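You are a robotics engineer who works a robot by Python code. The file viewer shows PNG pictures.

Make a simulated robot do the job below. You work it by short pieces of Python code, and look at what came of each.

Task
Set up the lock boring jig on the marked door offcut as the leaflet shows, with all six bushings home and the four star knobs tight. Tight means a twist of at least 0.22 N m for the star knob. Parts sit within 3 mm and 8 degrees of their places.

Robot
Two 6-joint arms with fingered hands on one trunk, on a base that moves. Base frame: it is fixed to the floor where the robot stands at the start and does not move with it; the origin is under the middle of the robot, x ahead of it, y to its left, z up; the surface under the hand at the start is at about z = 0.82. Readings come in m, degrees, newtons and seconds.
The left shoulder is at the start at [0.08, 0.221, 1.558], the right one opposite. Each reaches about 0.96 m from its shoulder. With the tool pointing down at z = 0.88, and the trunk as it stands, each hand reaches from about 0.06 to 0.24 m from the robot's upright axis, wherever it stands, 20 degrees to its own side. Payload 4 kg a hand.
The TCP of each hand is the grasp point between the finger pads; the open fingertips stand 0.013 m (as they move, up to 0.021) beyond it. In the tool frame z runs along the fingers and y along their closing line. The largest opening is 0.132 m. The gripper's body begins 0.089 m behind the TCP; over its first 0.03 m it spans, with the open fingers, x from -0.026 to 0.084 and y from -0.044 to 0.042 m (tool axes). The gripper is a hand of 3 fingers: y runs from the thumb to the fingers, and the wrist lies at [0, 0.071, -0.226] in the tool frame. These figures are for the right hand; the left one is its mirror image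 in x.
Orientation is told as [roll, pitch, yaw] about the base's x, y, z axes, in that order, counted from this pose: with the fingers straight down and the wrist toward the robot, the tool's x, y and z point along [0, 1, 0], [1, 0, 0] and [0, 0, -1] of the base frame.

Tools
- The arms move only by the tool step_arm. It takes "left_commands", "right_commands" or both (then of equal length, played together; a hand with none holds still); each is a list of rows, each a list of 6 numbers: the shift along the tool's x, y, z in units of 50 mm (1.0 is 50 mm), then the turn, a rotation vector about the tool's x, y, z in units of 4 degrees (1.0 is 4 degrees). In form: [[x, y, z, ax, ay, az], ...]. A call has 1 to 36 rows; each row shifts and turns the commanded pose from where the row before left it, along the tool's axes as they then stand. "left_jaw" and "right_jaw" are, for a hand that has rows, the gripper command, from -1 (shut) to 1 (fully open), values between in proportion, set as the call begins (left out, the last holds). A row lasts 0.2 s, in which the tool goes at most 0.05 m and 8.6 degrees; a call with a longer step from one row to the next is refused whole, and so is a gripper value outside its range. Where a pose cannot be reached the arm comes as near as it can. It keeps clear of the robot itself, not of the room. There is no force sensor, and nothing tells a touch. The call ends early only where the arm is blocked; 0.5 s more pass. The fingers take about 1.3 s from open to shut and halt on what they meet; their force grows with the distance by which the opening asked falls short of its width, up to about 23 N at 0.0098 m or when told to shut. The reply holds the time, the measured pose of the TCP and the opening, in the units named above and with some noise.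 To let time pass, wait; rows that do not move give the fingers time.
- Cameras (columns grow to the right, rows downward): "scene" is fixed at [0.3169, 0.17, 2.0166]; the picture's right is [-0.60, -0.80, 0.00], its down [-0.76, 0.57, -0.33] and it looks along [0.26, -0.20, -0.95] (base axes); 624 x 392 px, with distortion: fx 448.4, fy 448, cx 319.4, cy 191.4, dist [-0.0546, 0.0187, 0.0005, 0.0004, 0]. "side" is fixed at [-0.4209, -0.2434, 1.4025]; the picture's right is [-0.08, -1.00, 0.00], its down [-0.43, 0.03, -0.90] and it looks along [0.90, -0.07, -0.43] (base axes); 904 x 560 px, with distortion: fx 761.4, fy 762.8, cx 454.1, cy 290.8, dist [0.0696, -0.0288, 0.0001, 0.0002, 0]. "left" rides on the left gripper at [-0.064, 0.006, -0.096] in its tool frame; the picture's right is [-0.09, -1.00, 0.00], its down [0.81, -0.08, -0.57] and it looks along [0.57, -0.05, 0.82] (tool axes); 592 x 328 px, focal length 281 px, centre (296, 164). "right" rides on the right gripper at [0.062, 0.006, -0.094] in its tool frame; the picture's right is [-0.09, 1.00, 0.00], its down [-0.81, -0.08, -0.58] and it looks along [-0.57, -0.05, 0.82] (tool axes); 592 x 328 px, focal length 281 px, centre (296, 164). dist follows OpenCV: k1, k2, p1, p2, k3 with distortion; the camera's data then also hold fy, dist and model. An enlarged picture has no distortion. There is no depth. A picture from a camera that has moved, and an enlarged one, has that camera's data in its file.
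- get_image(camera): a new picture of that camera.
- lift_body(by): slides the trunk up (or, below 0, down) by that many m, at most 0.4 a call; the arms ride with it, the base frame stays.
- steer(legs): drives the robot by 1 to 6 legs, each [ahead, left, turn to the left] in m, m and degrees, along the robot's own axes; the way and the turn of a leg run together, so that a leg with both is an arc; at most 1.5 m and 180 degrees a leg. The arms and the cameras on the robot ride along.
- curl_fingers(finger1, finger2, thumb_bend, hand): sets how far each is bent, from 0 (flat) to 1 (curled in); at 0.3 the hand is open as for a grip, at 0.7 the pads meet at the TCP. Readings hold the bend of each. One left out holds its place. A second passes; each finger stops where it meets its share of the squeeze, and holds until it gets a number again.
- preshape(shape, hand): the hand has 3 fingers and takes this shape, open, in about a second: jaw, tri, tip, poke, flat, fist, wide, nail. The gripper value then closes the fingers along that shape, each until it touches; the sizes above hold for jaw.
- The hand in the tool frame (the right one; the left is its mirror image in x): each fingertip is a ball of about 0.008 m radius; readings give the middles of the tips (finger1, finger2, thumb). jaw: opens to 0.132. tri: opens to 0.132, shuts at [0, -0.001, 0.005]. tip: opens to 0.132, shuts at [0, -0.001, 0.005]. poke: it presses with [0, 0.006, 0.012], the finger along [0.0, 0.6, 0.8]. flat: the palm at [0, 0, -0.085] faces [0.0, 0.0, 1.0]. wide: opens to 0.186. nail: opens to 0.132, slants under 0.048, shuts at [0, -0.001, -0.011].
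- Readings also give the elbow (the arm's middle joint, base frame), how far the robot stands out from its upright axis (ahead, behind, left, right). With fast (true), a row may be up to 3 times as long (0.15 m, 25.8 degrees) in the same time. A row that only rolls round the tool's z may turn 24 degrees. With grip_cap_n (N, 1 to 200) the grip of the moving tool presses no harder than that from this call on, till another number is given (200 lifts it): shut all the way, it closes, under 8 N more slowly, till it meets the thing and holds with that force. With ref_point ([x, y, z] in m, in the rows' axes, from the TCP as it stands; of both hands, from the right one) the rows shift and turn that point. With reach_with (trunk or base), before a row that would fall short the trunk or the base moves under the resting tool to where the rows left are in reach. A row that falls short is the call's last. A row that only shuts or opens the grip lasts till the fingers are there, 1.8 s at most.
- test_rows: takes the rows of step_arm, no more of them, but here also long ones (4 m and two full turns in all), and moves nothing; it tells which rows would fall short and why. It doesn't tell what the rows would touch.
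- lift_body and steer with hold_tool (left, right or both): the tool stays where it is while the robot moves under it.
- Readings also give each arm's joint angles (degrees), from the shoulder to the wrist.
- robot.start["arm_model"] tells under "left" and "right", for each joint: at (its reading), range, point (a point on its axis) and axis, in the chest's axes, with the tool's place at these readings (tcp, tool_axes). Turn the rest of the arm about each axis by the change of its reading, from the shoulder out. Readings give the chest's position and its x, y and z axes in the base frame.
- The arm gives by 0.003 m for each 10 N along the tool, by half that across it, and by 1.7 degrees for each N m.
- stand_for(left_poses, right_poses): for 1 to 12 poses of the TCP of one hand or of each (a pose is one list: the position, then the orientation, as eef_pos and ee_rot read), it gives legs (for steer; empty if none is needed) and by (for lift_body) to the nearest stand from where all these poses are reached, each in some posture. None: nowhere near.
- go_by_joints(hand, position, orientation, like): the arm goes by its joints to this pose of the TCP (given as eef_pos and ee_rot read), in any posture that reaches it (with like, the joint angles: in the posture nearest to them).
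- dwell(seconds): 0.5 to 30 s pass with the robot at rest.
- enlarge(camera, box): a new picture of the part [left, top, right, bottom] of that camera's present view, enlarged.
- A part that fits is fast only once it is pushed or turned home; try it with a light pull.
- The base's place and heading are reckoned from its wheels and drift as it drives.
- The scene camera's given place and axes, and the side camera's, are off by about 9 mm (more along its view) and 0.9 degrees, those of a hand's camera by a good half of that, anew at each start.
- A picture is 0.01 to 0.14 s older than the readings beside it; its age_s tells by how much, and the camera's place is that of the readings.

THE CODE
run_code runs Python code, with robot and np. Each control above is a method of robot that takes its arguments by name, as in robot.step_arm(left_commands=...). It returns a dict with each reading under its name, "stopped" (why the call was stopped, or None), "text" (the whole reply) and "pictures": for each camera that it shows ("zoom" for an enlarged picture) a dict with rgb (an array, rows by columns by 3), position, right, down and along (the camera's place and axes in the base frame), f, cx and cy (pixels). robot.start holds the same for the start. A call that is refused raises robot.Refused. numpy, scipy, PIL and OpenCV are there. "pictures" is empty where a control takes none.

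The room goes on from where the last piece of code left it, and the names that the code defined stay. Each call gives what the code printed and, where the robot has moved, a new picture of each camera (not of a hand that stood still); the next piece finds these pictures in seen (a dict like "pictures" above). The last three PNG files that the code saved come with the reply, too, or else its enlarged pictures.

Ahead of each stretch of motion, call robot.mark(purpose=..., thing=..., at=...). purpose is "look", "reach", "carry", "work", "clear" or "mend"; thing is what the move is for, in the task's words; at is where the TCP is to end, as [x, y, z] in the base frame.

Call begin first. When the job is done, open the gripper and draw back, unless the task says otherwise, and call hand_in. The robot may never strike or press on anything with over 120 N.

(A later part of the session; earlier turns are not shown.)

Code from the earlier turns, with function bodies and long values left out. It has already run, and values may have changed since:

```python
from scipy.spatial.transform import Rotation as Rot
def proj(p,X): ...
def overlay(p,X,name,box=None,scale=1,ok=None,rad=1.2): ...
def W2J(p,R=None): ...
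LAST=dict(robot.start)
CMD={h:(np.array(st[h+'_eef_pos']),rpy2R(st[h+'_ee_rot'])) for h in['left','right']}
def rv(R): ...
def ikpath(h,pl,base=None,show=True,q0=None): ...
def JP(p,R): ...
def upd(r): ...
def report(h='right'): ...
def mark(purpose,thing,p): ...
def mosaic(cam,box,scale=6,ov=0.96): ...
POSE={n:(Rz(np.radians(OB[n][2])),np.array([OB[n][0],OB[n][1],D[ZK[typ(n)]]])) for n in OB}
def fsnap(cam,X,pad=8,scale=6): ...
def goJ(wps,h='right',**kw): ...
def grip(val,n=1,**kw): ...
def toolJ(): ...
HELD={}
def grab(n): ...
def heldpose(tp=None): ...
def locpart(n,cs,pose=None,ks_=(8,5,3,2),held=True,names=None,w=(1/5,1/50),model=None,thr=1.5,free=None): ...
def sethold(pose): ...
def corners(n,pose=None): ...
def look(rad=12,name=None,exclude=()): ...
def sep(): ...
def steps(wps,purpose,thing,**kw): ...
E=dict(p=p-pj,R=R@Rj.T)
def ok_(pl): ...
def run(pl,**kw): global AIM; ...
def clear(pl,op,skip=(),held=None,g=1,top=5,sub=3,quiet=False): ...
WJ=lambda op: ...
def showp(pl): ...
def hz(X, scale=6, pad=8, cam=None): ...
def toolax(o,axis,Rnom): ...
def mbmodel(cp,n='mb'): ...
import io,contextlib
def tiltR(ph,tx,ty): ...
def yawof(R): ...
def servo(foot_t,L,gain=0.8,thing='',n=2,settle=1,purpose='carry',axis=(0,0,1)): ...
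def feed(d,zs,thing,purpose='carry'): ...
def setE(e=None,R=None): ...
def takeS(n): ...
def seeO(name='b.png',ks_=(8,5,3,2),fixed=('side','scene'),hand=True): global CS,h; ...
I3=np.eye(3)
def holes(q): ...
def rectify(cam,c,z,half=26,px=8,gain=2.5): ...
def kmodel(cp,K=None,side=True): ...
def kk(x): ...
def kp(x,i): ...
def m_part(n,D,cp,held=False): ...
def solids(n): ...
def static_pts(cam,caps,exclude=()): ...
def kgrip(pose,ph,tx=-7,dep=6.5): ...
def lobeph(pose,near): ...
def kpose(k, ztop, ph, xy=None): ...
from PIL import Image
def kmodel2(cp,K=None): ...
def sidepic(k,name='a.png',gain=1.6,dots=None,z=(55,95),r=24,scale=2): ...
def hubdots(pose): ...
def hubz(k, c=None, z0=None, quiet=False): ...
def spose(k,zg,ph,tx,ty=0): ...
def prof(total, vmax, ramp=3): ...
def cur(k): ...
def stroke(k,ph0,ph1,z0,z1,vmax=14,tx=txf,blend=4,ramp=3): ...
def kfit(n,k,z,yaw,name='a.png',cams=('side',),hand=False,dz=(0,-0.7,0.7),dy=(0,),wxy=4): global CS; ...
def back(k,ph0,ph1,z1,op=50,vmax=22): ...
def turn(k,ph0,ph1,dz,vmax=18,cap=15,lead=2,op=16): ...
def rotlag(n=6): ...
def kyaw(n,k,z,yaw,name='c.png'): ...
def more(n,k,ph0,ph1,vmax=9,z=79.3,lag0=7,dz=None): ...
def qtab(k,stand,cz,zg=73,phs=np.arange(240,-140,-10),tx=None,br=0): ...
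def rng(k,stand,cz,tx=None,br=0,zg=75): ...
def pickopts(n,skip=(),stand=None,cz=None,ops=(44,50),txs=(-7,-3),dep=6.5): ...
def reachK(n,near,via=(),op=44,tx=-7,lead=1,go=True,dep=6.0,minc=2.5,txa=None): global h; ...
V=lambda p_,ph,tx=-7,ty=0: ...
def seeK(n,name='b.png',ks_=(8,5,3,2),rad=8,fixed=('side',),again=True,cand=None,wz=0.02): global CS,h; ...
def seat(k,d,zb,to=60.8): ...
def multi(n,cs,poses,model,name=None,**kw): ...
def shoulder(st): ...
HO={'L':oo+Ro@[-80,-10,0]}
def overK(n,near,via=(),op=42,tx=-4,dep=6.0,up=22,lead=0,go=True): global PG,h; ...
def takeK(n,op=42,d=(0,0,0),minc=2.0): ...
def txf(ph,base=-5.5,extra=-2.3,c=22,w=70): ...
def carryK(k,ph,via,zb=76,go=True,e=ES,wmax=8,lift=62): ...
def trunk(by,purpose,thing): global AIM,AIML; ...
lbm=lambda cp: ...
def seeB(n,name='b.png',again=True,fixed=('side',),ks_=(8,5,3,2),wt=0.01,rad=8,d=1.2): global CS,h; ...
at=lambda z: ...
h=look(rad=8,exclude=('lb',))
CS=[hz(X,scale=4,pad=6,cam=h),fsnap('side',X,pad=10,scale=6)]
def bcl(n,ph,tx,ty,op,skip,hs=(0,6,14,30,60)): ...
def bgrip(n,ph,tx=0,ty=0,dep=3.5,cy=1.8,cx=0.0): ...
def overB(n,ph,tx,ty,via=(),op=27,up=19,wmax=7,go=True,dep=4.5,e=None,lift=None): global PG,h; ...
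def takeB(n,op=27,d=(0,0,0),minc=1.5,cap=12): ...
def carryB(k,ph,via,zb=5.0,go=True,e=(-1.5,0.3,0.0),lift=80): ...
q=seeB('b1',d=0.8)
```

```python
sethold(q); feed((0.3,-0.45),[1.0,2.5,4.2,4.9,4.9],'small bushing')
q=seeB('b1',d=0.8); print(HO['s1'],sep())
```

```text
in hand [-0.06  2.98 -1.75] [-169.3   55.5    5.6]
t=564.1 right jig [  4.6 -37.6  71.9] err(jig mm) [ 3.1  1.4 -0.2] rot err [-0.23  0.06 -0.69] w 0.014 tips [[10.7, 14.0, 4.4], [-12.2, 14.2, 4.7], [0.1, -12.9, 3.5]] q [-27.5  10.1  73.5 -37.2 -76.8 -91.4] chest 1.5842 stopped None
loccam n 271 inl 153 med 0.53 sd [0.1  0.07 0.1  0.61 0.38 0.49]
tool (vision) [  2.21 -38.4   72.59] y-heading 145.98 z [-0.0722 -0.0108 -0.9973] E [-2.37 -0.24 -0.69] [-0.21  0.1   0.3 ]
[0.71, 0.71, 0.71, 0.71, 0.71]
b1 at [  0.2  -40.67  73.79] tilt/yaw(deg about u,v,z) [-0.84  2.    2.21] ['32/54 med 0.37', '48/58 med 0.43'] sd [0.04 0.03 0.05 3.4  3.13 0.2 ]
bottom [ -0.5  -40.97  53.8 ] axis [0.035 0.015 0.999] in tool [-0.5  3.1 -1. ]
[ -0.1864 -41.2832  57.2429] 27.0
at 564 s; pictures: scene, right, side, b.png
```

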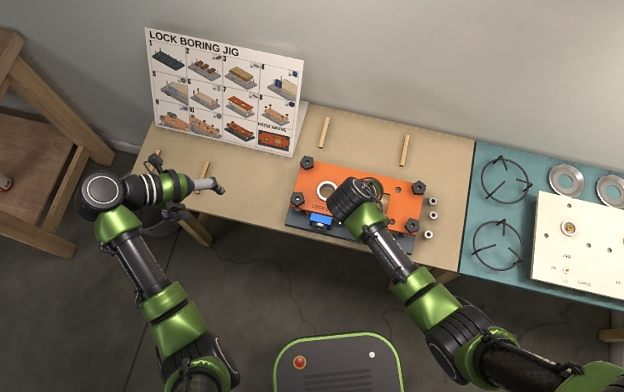

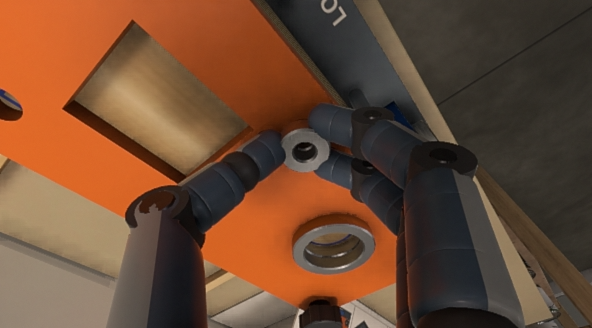

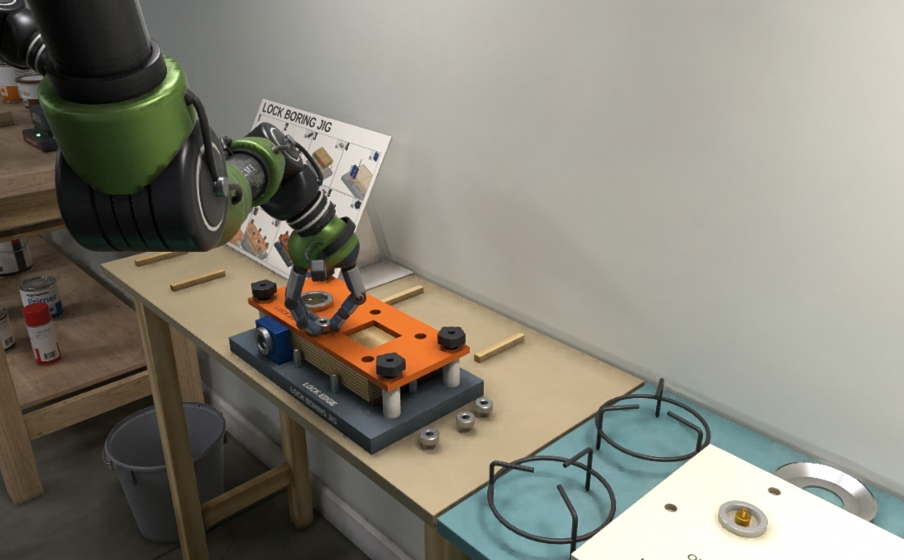

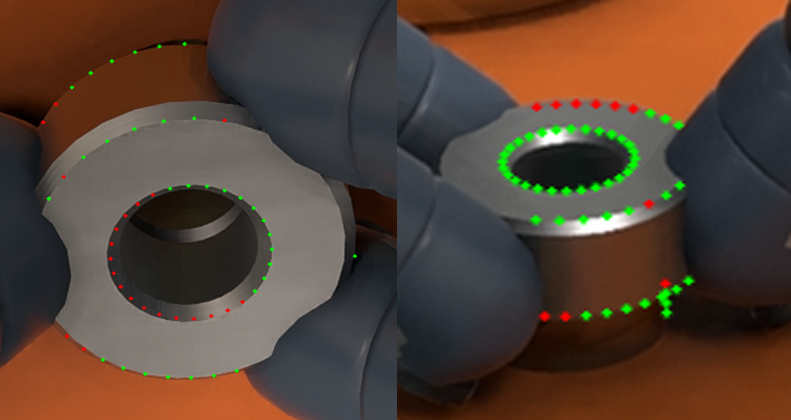

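```python
HELD.clear(); p,R=toolJ(); Rg=tiltR(146,0,0); pc=np.r_[HO['s1'][:2],0]-Rg@np.array([0.3,0.3,0]); at=lambda z:pc+[0,0,z]
steps([(p,R),(p+[0,0,0.5],R),(p+[0,0,6],R),(at(88)*0.5+(p+[0,0,15.5])*0.5,Rot.from_rotvec(0.5*rv(Rg@R.T)).as_matrix()@R),(at(92),Rg),(at(92),Rg)],'reach','small bushing',right_jaw=WJ(27))
def fitB(n,k,zs,name='b.png',again=True):
    global h,CS
    POSE[n]=(I3,HO[k]+[0,0,np.mean(zs)])
    if again: h=look(rad=8,exclude=(n,))
    X=corners(n); X=X.mean(0)+(X-X.mean(0))*1.3; CS=[hz(X,scale=6,pad=6,cam=h),fsnap('side',X,pad=10,scale=6)]
    q=multi(n,CS,[(I3,HO[k]+[0,0,z]) for z in zs],lambda cp:mbmodel(cp,n),name,ks_=(8,5,3,2),w=(0.3,0.3,0.2,0.02,0.02,5)); POSE[n]=q; print('top over plate %.2f'%(q[1][2]-HO[k][2]),'off',(q[1]-HO[k])[:2].round(2)); return q
q=fitB('b1','s1',(10,11,12,13,14,15,16,17))
```

```text
t=566.6 right jig [  1.8 -39.9  92.2] err(jig mm) [2.1 1.  0.2] rot err [ 0.44 -0.06 -0.06] w 0.0263 tips [[11.9, 20.9, 3.9], [-12.1, 21.5, 4.9], [-0.4, -22.0, 4.1]] q [-29.8  11.2  74.8 -40.5 -82.  -92.7] chest 1.5842 stopped None
loccam n 335 inl 241 med 0.42 sd [0.08 0.08 0.08 0.51 0.29 0.28]
tool (vision) [ -0.3  -40.71  91.91] y-heading 146.35 z [ 0.0028  0.007  -1.    ] E [-2.4  -0.09 -0.78] [ 0.19 -0.07  0.65]
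[0.66, 0.65, 0.55, 0.26, 0.22, 0.22, 0.19, 0.15]
b1 at [  0.04 -40.99  67.24] tilt/yaw(deg about u,v,z) [ 0.62 -0.71 -0.  ] ['52/80 med 0.63', '58/86 med 0.50'] sd [0.02 0.03 0.05 3.89 3.   0.2 ]
top over plate 10.00 off [0.22 0.29]
at 567 s; pictures: scene, right, side, b.png
```

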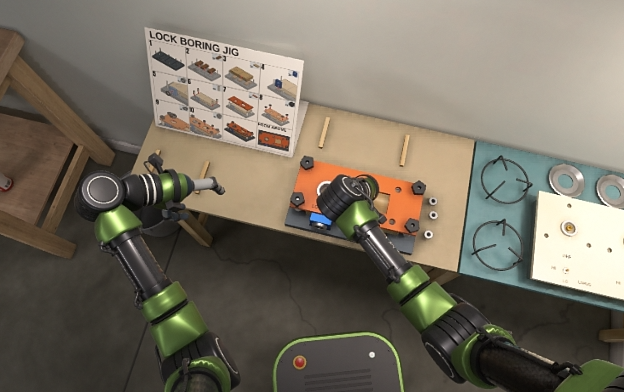

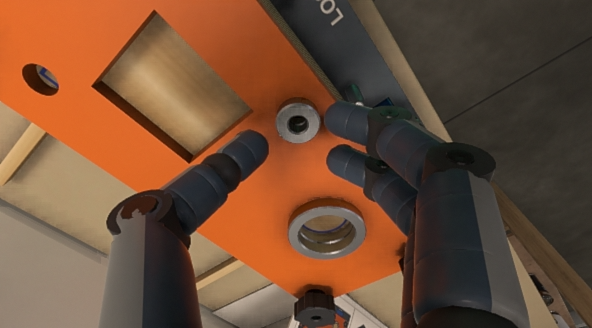

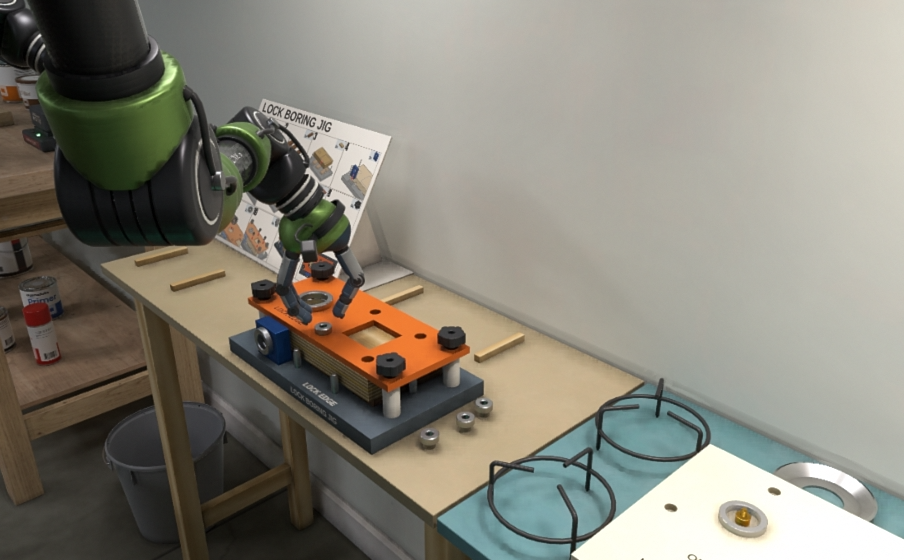

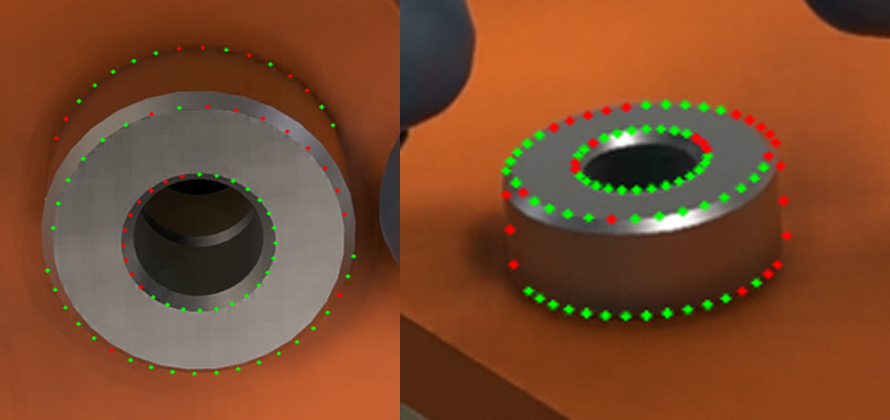

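```python
qb=q; img0=CS[1]['rgb'].copy(); c0=CS[1]
steps([(at(91.5),Rg),(at(89),Rg),(at(85.5),Rg),(at(82),Rg),(at(79),Rg),(at(76.8),Rg),(at(76.8),Rg),(at(76.8),Rg)],'work','small bushing',right_jaw=WJ(2),grip_cap_n=200)
q=fitB('b1','s1',(10,10.5)); p,R=toolJ(); print(((p+np.array(LAST['right_fingertips'])*1000@R.T)-np.r_[HO['s1'][:2],0]).round(1))
```

```text
t=568.3 right jig [  1.7 -39.4  82.3] err(jig mm) [2.  1.4 5.5] rot err [-0.16  0.11 -0.86] w 0.0001 tips [[12.6, 12.0, 5.4], [-12.0, 1.4, 4.4], [-0.2, -8.4, 4.8]] q [-29.4  12.1  71.9 -40.1 -80.8 -91.6] chest 1.5835 stopped None
loccam n 260 inl 174 med 0.52 sd [0.1  0.07 0.09 0.56 0.35 0.41]
tool (vision) [  0.07 -39.77  82.22] y-heading 145.8 z [-0.0008 -0.0018 -1.    ] E [-2.07  1.01  4.64] [ 0.09 -0.02  0.46]
[0.65, 0.63]
b1 at [ -0.21 -41.09  66.97] tilt/yaw(deg about u,v,z) [ 0.97 -0.76 -0.  ] ['23/34 med 0.38', '32/52 med 0.49'] sd [0.03 0.04 0.05 6.41 3.05 0.2 ]
top over plate 9.73 off [-0.03  0.19]
[[  3.9 -15.5  76.8]
 [-10.5   7.1  77.8]
 [  4.8   8.6  77.4]]
at 568 s; pictures: scene, right, side, b.png
```

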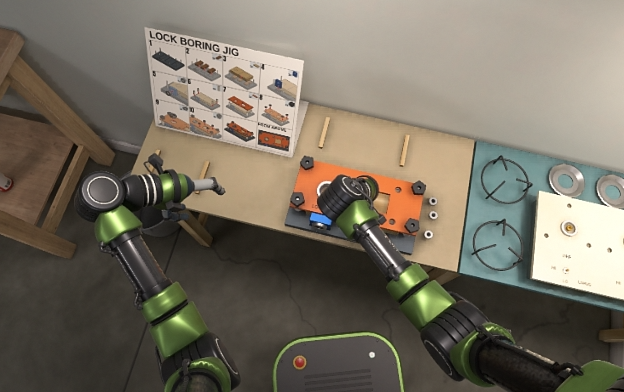

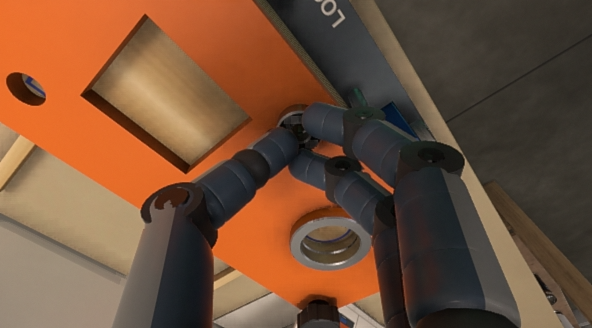

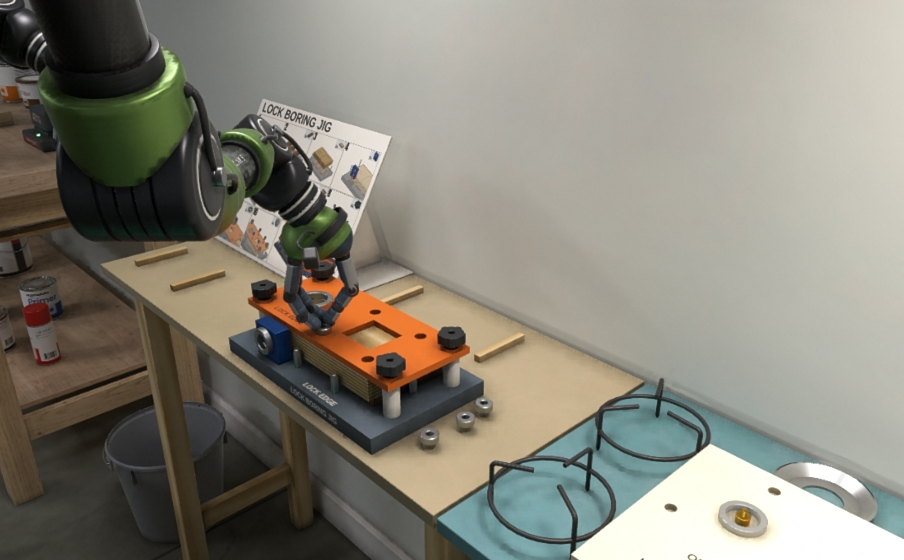

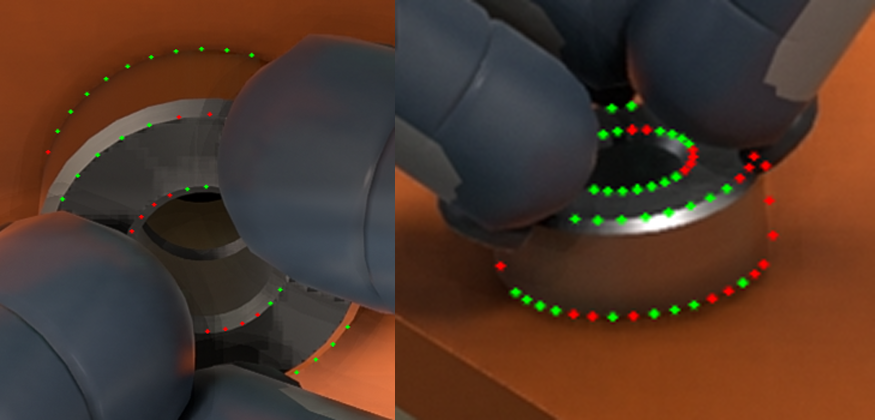

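```python
setE((-2.3,0.2,-0.6)); steps([(at(82),Rg),(at(90),Rg),(at(99),Rg)],'work','small bushing')
r=robot.preshape(shape='nail',hand='right'); upd(r); report()
NJ=lambda op:2*op/132-1
steps([(at(98),Rg),(at(95),Rg),(at(92),Rg),(at(89),Rg),(at(87),Rg),(at(86),Rg)],'work','small bushing',right_jaw=NJ(36),grip_cap_n=5)
q=fitB('b1','s1',(10,10.5)); p,R=toolJ(); print(((p+np.array(LAST['right_fingertips'])*1000@R.T)-np.r_[HO['s1'][:2],0]).round(1))
X=np.array([[a,-41+b,z] for a in(-40,40) for b in(-40,40) for z in(52,100)]); c=fsnap('side',X,pad=0,scale=6); c['rgb']=np.clip(c['rgb']*1.4,0,255).astype(np.uint8); overlay(c,np.vstack([p+np.array(LAST['right_fingertips'])*1000@R.T,X]),'a.png','auto',1.5,rad=2)
```

```text
t=569.5 right jig [  2.5 -42.1  98.7] err(jig mm) [ 2.8 -1.2 -0.3] rot err [-0.22  0.03 -0.16] w 0.0001 tips [[12.7, 4.4, 4.3], [-12.3, 2.3, 5.3], [0.3, -4.6, 3.2]] q [-29.5  11.1  76.1 -39.8 -83.1 -94. ] chest 1.5843 stopped None
t=570.4 right jig [  2.5 -42.   98.7] err(jig mm) [ 2.8 -1.1 -0.3] rot err [-0.22  0.03 -0.16] w 0.1304 tips [[12.2, 69.3, 6.7], [-12.7, 70.2, 7.3], [0.0, -67.4, 6.8]] q [-29.5  11.1  76.1 -39.8 -83.1 -94. ] chest 1.5843 stopped None
t=572.2 right jig [  1.3 -39.9  87. ] err(jig mm) [1.6 1.  1. ] rot err [-0.22  0.03 -0.16] w 0.0394 tips [[12.0, 28.0, -11.4], [-12.0, 28.1, -10.5], [0.0, -28.6, -12.2]] q [-29.6  11.6  73.3 -40.  -81.3 -92.4] chest 1.5843 stopped None
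loccam n 278 inl 178 med 0.5 sd [0.1  0.07 0.09 0.54 0.36 0.43]
tool (vision) [ -0.61 -40.8   85.92] y-heading 146.21 z [ 0.0022 -0.0051 -1.    ] E [-2.64  0.26 -0.68] [-0.17 -0.2   0.57]
[0.7, 0.7]
b1 at [ -0.91 -41.47  67.02] tilt/yaw(deg about u,v,z) [ 0.53 -0.52 -0.  ] ['49/80 med 0.43', '68/86 med 0.46'] sd [0.03 0.02 0.04 3.13 2.91 0.2 ]
top over plate 9.78 off [-0.73 -0.19]
[[ -6.  -29.4  97.5]
 [-26.  -16.1  96.4]
 [ 15.5  24.3  98. ]]
at 572 s; pictures: scene, right, side, b.png, a.png
```

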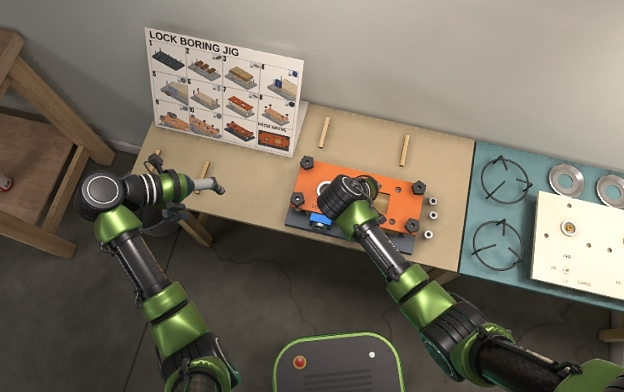

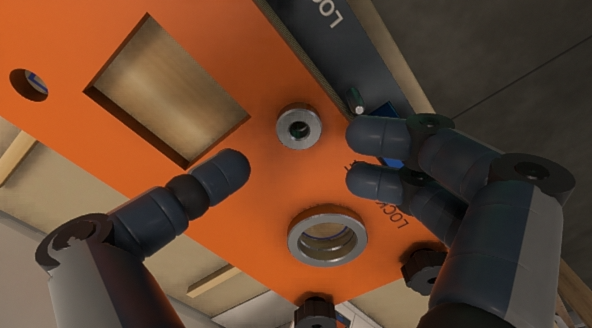

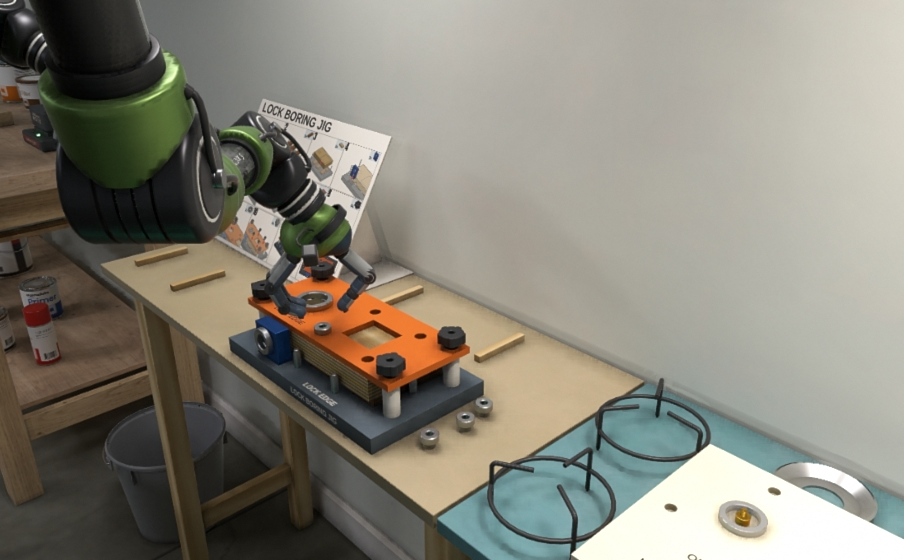

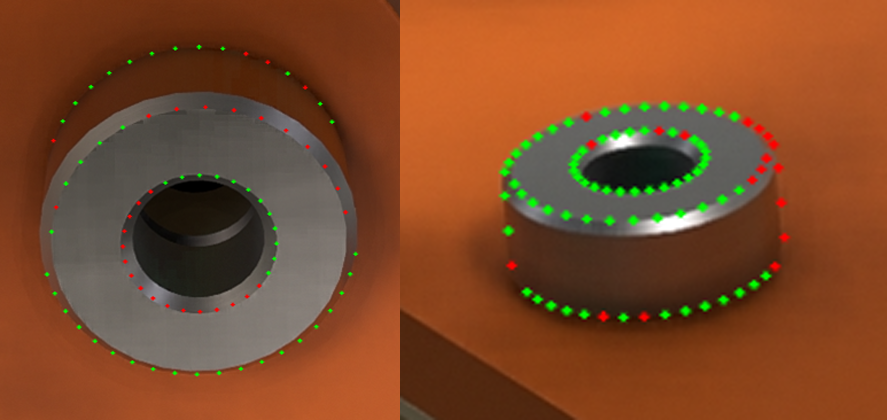

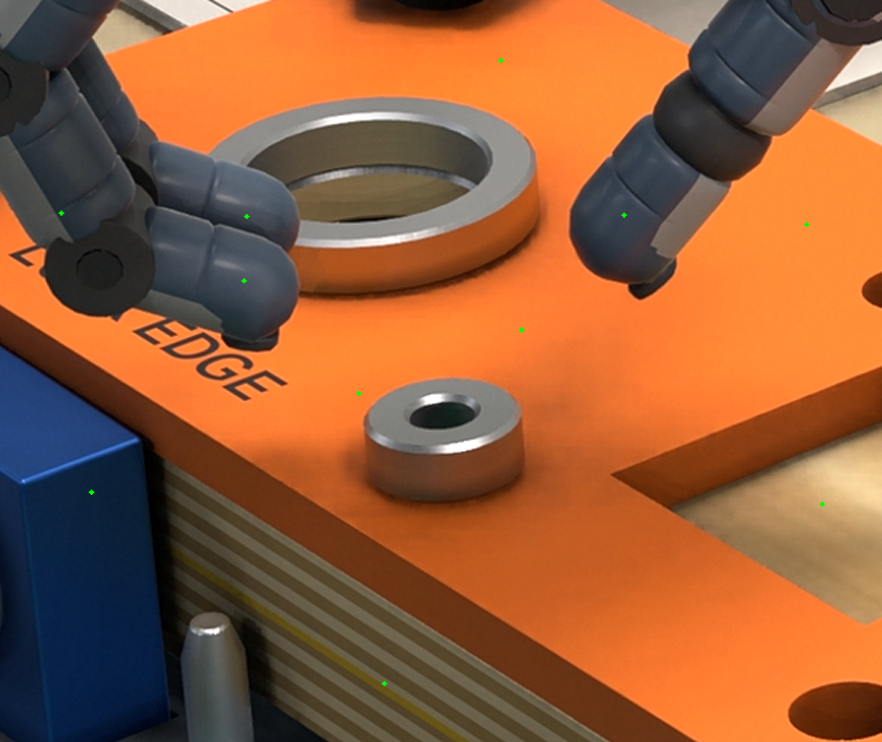

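```python
def sidefit(n,c,g):
    with contextlib.redirect_stdout(io.StringIO()): q=locpart(n,[c],g,model=lambda cp:mbmodel(cp,n),ks_=(5,3,2),w=(0.5,0.5,0.5,0.3,0.3,5))
    return (proj(c,q[1][None])[0]-proj(c,g[1][None])[0])/(np.linalg.norm(proj(c,g[1][None]+[0,0,1])-proj(c,g[1][None]))/0.9)
g0=(I3,HO['s1']+[0,0,10]); print('side offsets (mm right, down): before',sidefit('b1',c0,g0).round(2),'now',sidefit('b1',CS[1],g0).round(2))
p,R=toolJ(); pc=np.r_[HO['s1'][:2],0]-Rg@np.array([0.3,1.8,0]); at=lambda z:pc+[0,0,z]; Rn=tiltR(146,1.0,0)
steps([(at(83),Rg),(at(76),Rn),(at(68),Rn),(at(61),Rn),(at(57),Rn),(at(55.2),Rn),(at(55.2),Rn)],'work','small bushing',right_jaw=NJ(25),grip_cap_n=5)
grip(-1,1,grip_cap_n=5); print(sep())
q=fitB('b1','s1',(10,10.5)); p,R=toolJ(); print(((p+np.array(LAST['right_fingertips'])*1000@R.T)-np.r_[HO['s1'][:2],0]).round(1)); print(sidefit('b1',CS[1],g0).round(2))
c=fsnap('side',X,pad=0,scale=6); c['rgb']=np.clip(c['rgb']*1.4,0,255).astype(np.uint8); overlay(c,np.vstack([p+np.array(LAST['right_fingertips'])*1000@R.T,X]),'a.png','auto',1.5,rad=2)
```

```text
side offsets (mm right, down): before [0.13 0.01] now [-0.76  0.04]
t=573.8 right jig [  5.2 -38.6  54.9] err(jig mm) [ 4.6  1.  -0.3] rot err [-0.05  0.28 -0.76] w 0.0253 tips [[12.2, 19.9, -11.3], [-11.8, 20.7, -10.6], [0.0, -21.9, -12.1]] q [-29.8  12.7  66.4 -41.8 -77.1 -87.6] chest 1.5844 stopped None
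t=575.0 right jig [  5.3 -38.8  56.1] err(jig mm) [4.7 0.8 0.9] rot err [-0.05  0.28 -0.76] w 0.0102 tips [[12.1, 13.2, -11.6], [-11.6, 13.4, -10.8], [-0.1, -13.0, -13.0]] q [-29.8  12.7  66.3 -41.8 -77.1 -87.5] chest 1.5843 stopped None
26.3
loccam n 157 inl 96 med 0.32 sd [0.13 0.05 0.07 0.45 0.65 0.55]
tool (vision) [  1.37 -39.5   55.44] y-heading 145.67 z [ 0.0065  0.0128 -0.9999] E [-1.84  0.39 -0.44] [-0.27 -0.01  0.24]
[0.43, 0.4]
b1 at [  0.33 -41.63  68.17] tilt/yaw(deg about u,v,z) [-1.07  2.55 -0.01] ['14/51 med 0.42', '29/46 med 0.50'] sd [0.06 0.04 0.08 6.31 3.82 0.2 ]
top over plate 10.93 off [ 0.52 -0.35]
[[  4.  -16.1  66.8]
 [-15.6  -2.9  66.1]
 [  8.7  12.4  68.6]]
[ 0.67 -0.6 ]
at 575 s; pictures: scene, right, side, b.png, a.png
```

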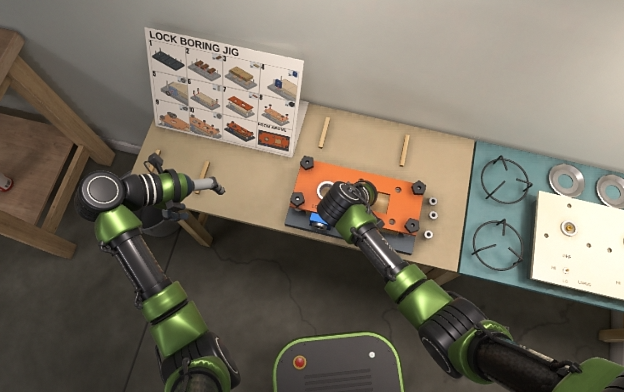

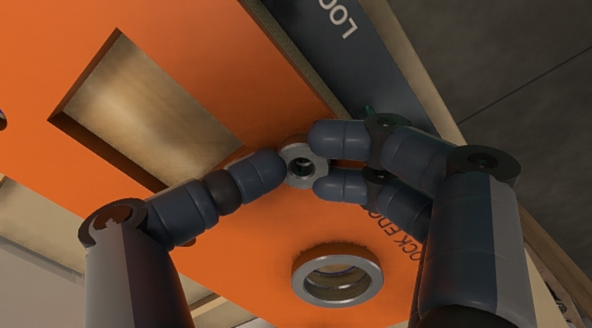

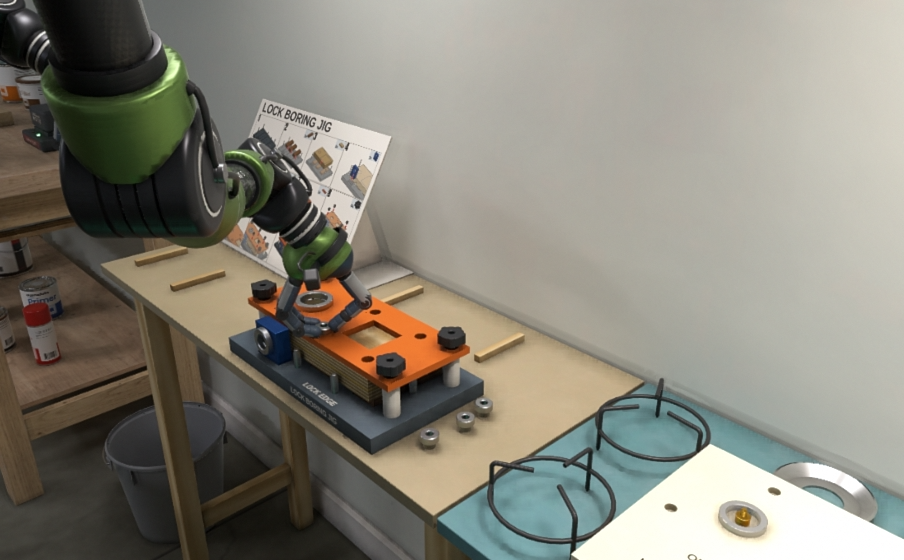

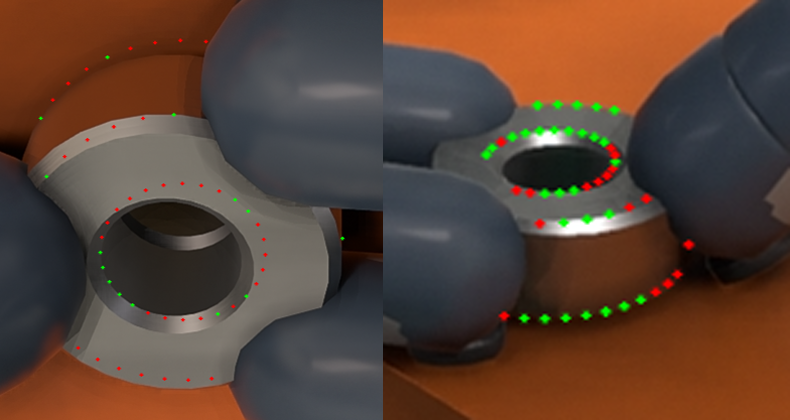

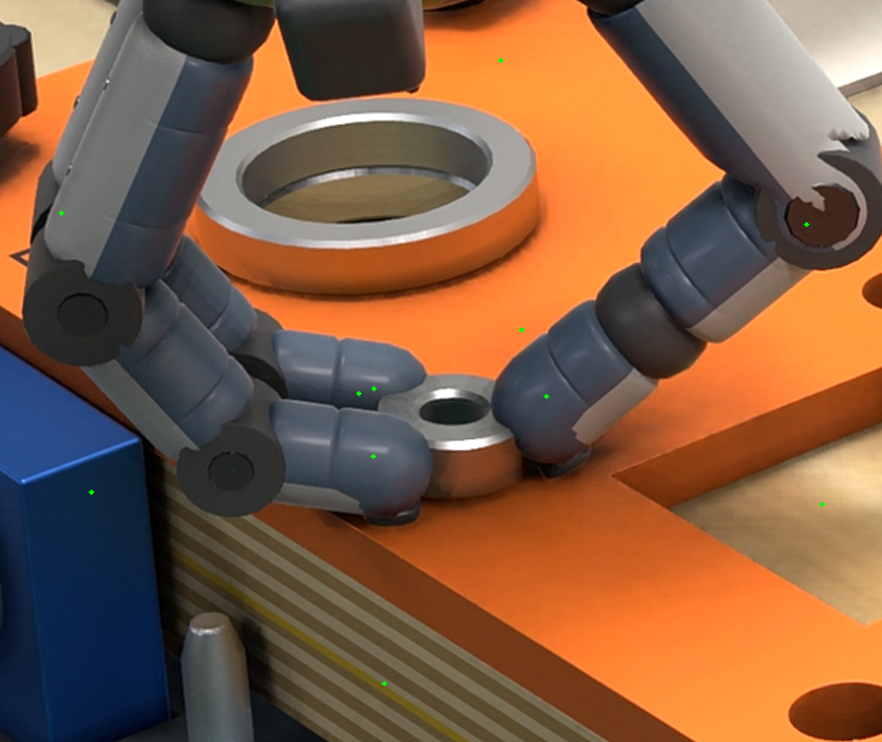

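```python
p,R=toolJ(); steps([(p+[0,0,1.5],R),(p+[0,0,3],R),(p+[0,0,4],R),(p+[0,0,4],R)],'work','small bushing'); print(sep())
q=fitB('b1','s1',(10,11,12,13,14,15)); p,R=toolJ(); print(((p+np.array(LAST['right_fingertips'])*1000@R.T)-np.r_[HO['s1'][:2],0]).round(1))
c=fsnap('side',X,pad=0,scale=6); c['rgb']=np.clip(c['rgb']*1.4,0,255).astype(np.uint8); overlay(c,np.vstack([p+np.array(LAST['right_fingertips'])*1000@R.T,X]),'a.png','auto',1.5,rad=2)
```

```text
t=576.1 right jig [  4.3 -37.9  58.5] err(jig mm) [ 2.9  1.6 -1. ] rot err [ 0.04  0.09 -0.43] w 0.0102 tips [[11.7, 11.7, -10.5], [-11.7, 10.9, -11.1], [-0.1, -13.0, -13.0]] q [-29.8  12.7  67.  -41.7 -77.6 -88. ] chest 1.5843 stopped None
24.3
loccam n 176 inl 108 med 0.33 sd [0.1  0.05 0.07 0.46 0.51 0.48]
tool (vision) [  1.03 -38.91  59.22] y-heading 145.68 z [ 0.0065  0.012  -0.9999] E [-2.18  0.98 -0.67] [-0.31 -0.01  0.25]
[0.61, 0.41, 0.33, 0.24, 0.18, 0.17]
b1 at [ -0.46 -39.11  71.  ] tilt/yaw(deg about u,v,z) [-4.67  3.1  -0.  ] ['19/41 med 0.37', '30/36 med 0.30'] sd [0.04 0.04 0.06 4.44 3.49 0.2 ]
top over plate 13.75 off [-0.27  2.17]
[[  4.2 -14.   69.5]
 [-14.7  -0.2  70.2]
 [  8.4  13.   72.4]]
at 576 s; pictures: scene, right, side, b.png, a.png
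```

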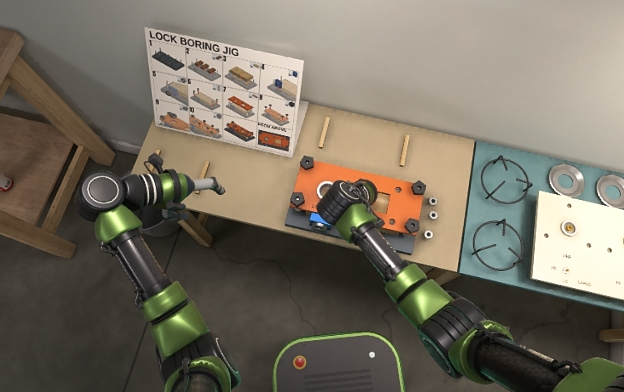

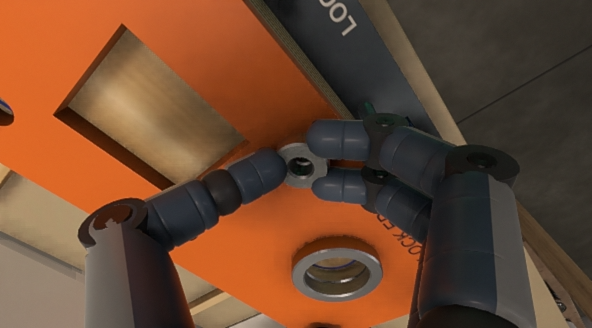

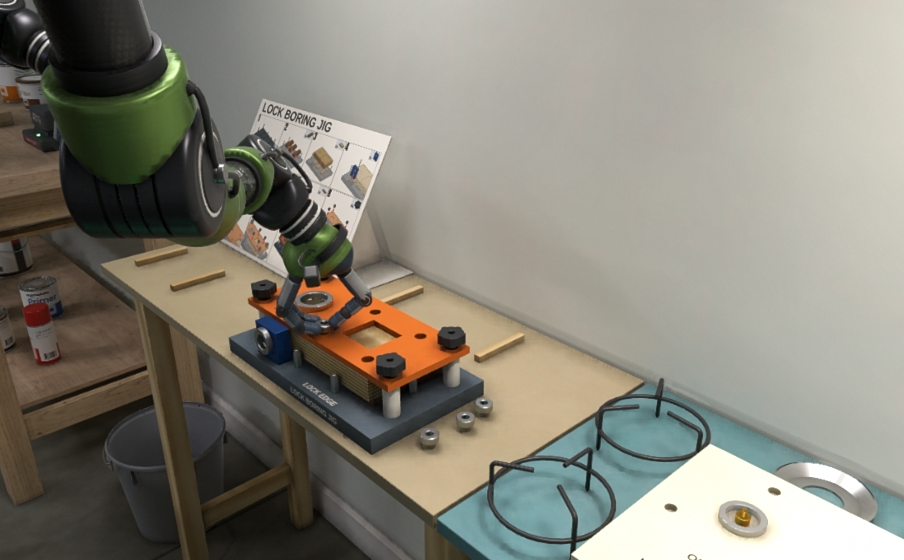

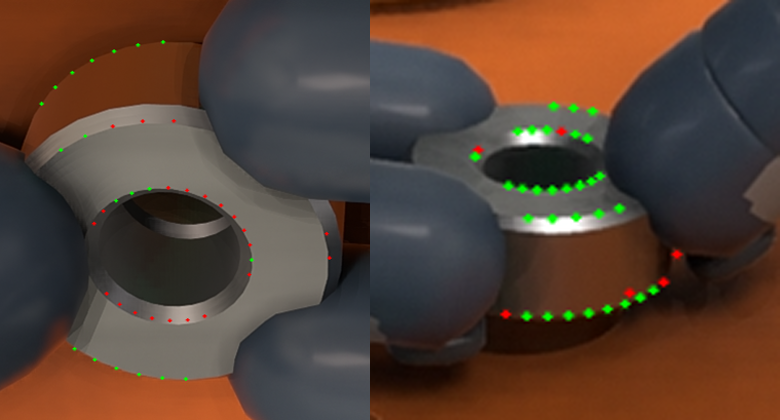

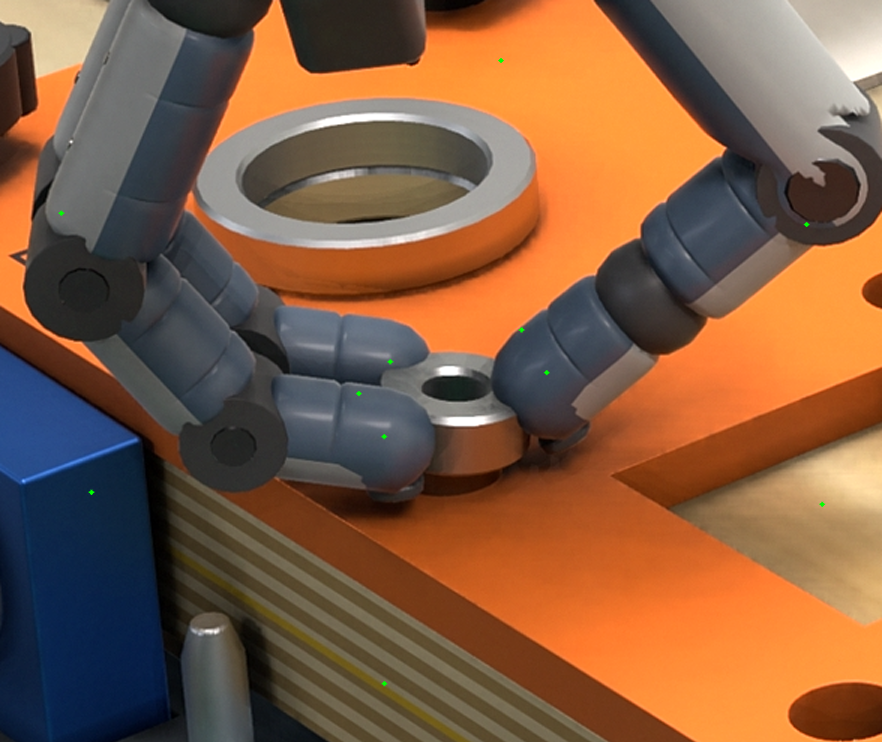

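```python
m=mosaic('scene',[142,22,308,160],6); im=m['rgb']; print(im.shape)
Image.fromarray(im).resize((im.shape[1]*2,im.shape[0]*2),Image.BICUBIC).save('a.png')
m=mosaic('side',[205,95,400,285],6); im=m['rgb']; Image.fromarray(im).resize((int(im.shape[1]*1.4),int(im.shape[0]*1.4)),Image.BICUBIC).save('b.png')
```

```text
(813, 988, 3)
at 576 s; pictures: a.png, b.png
```

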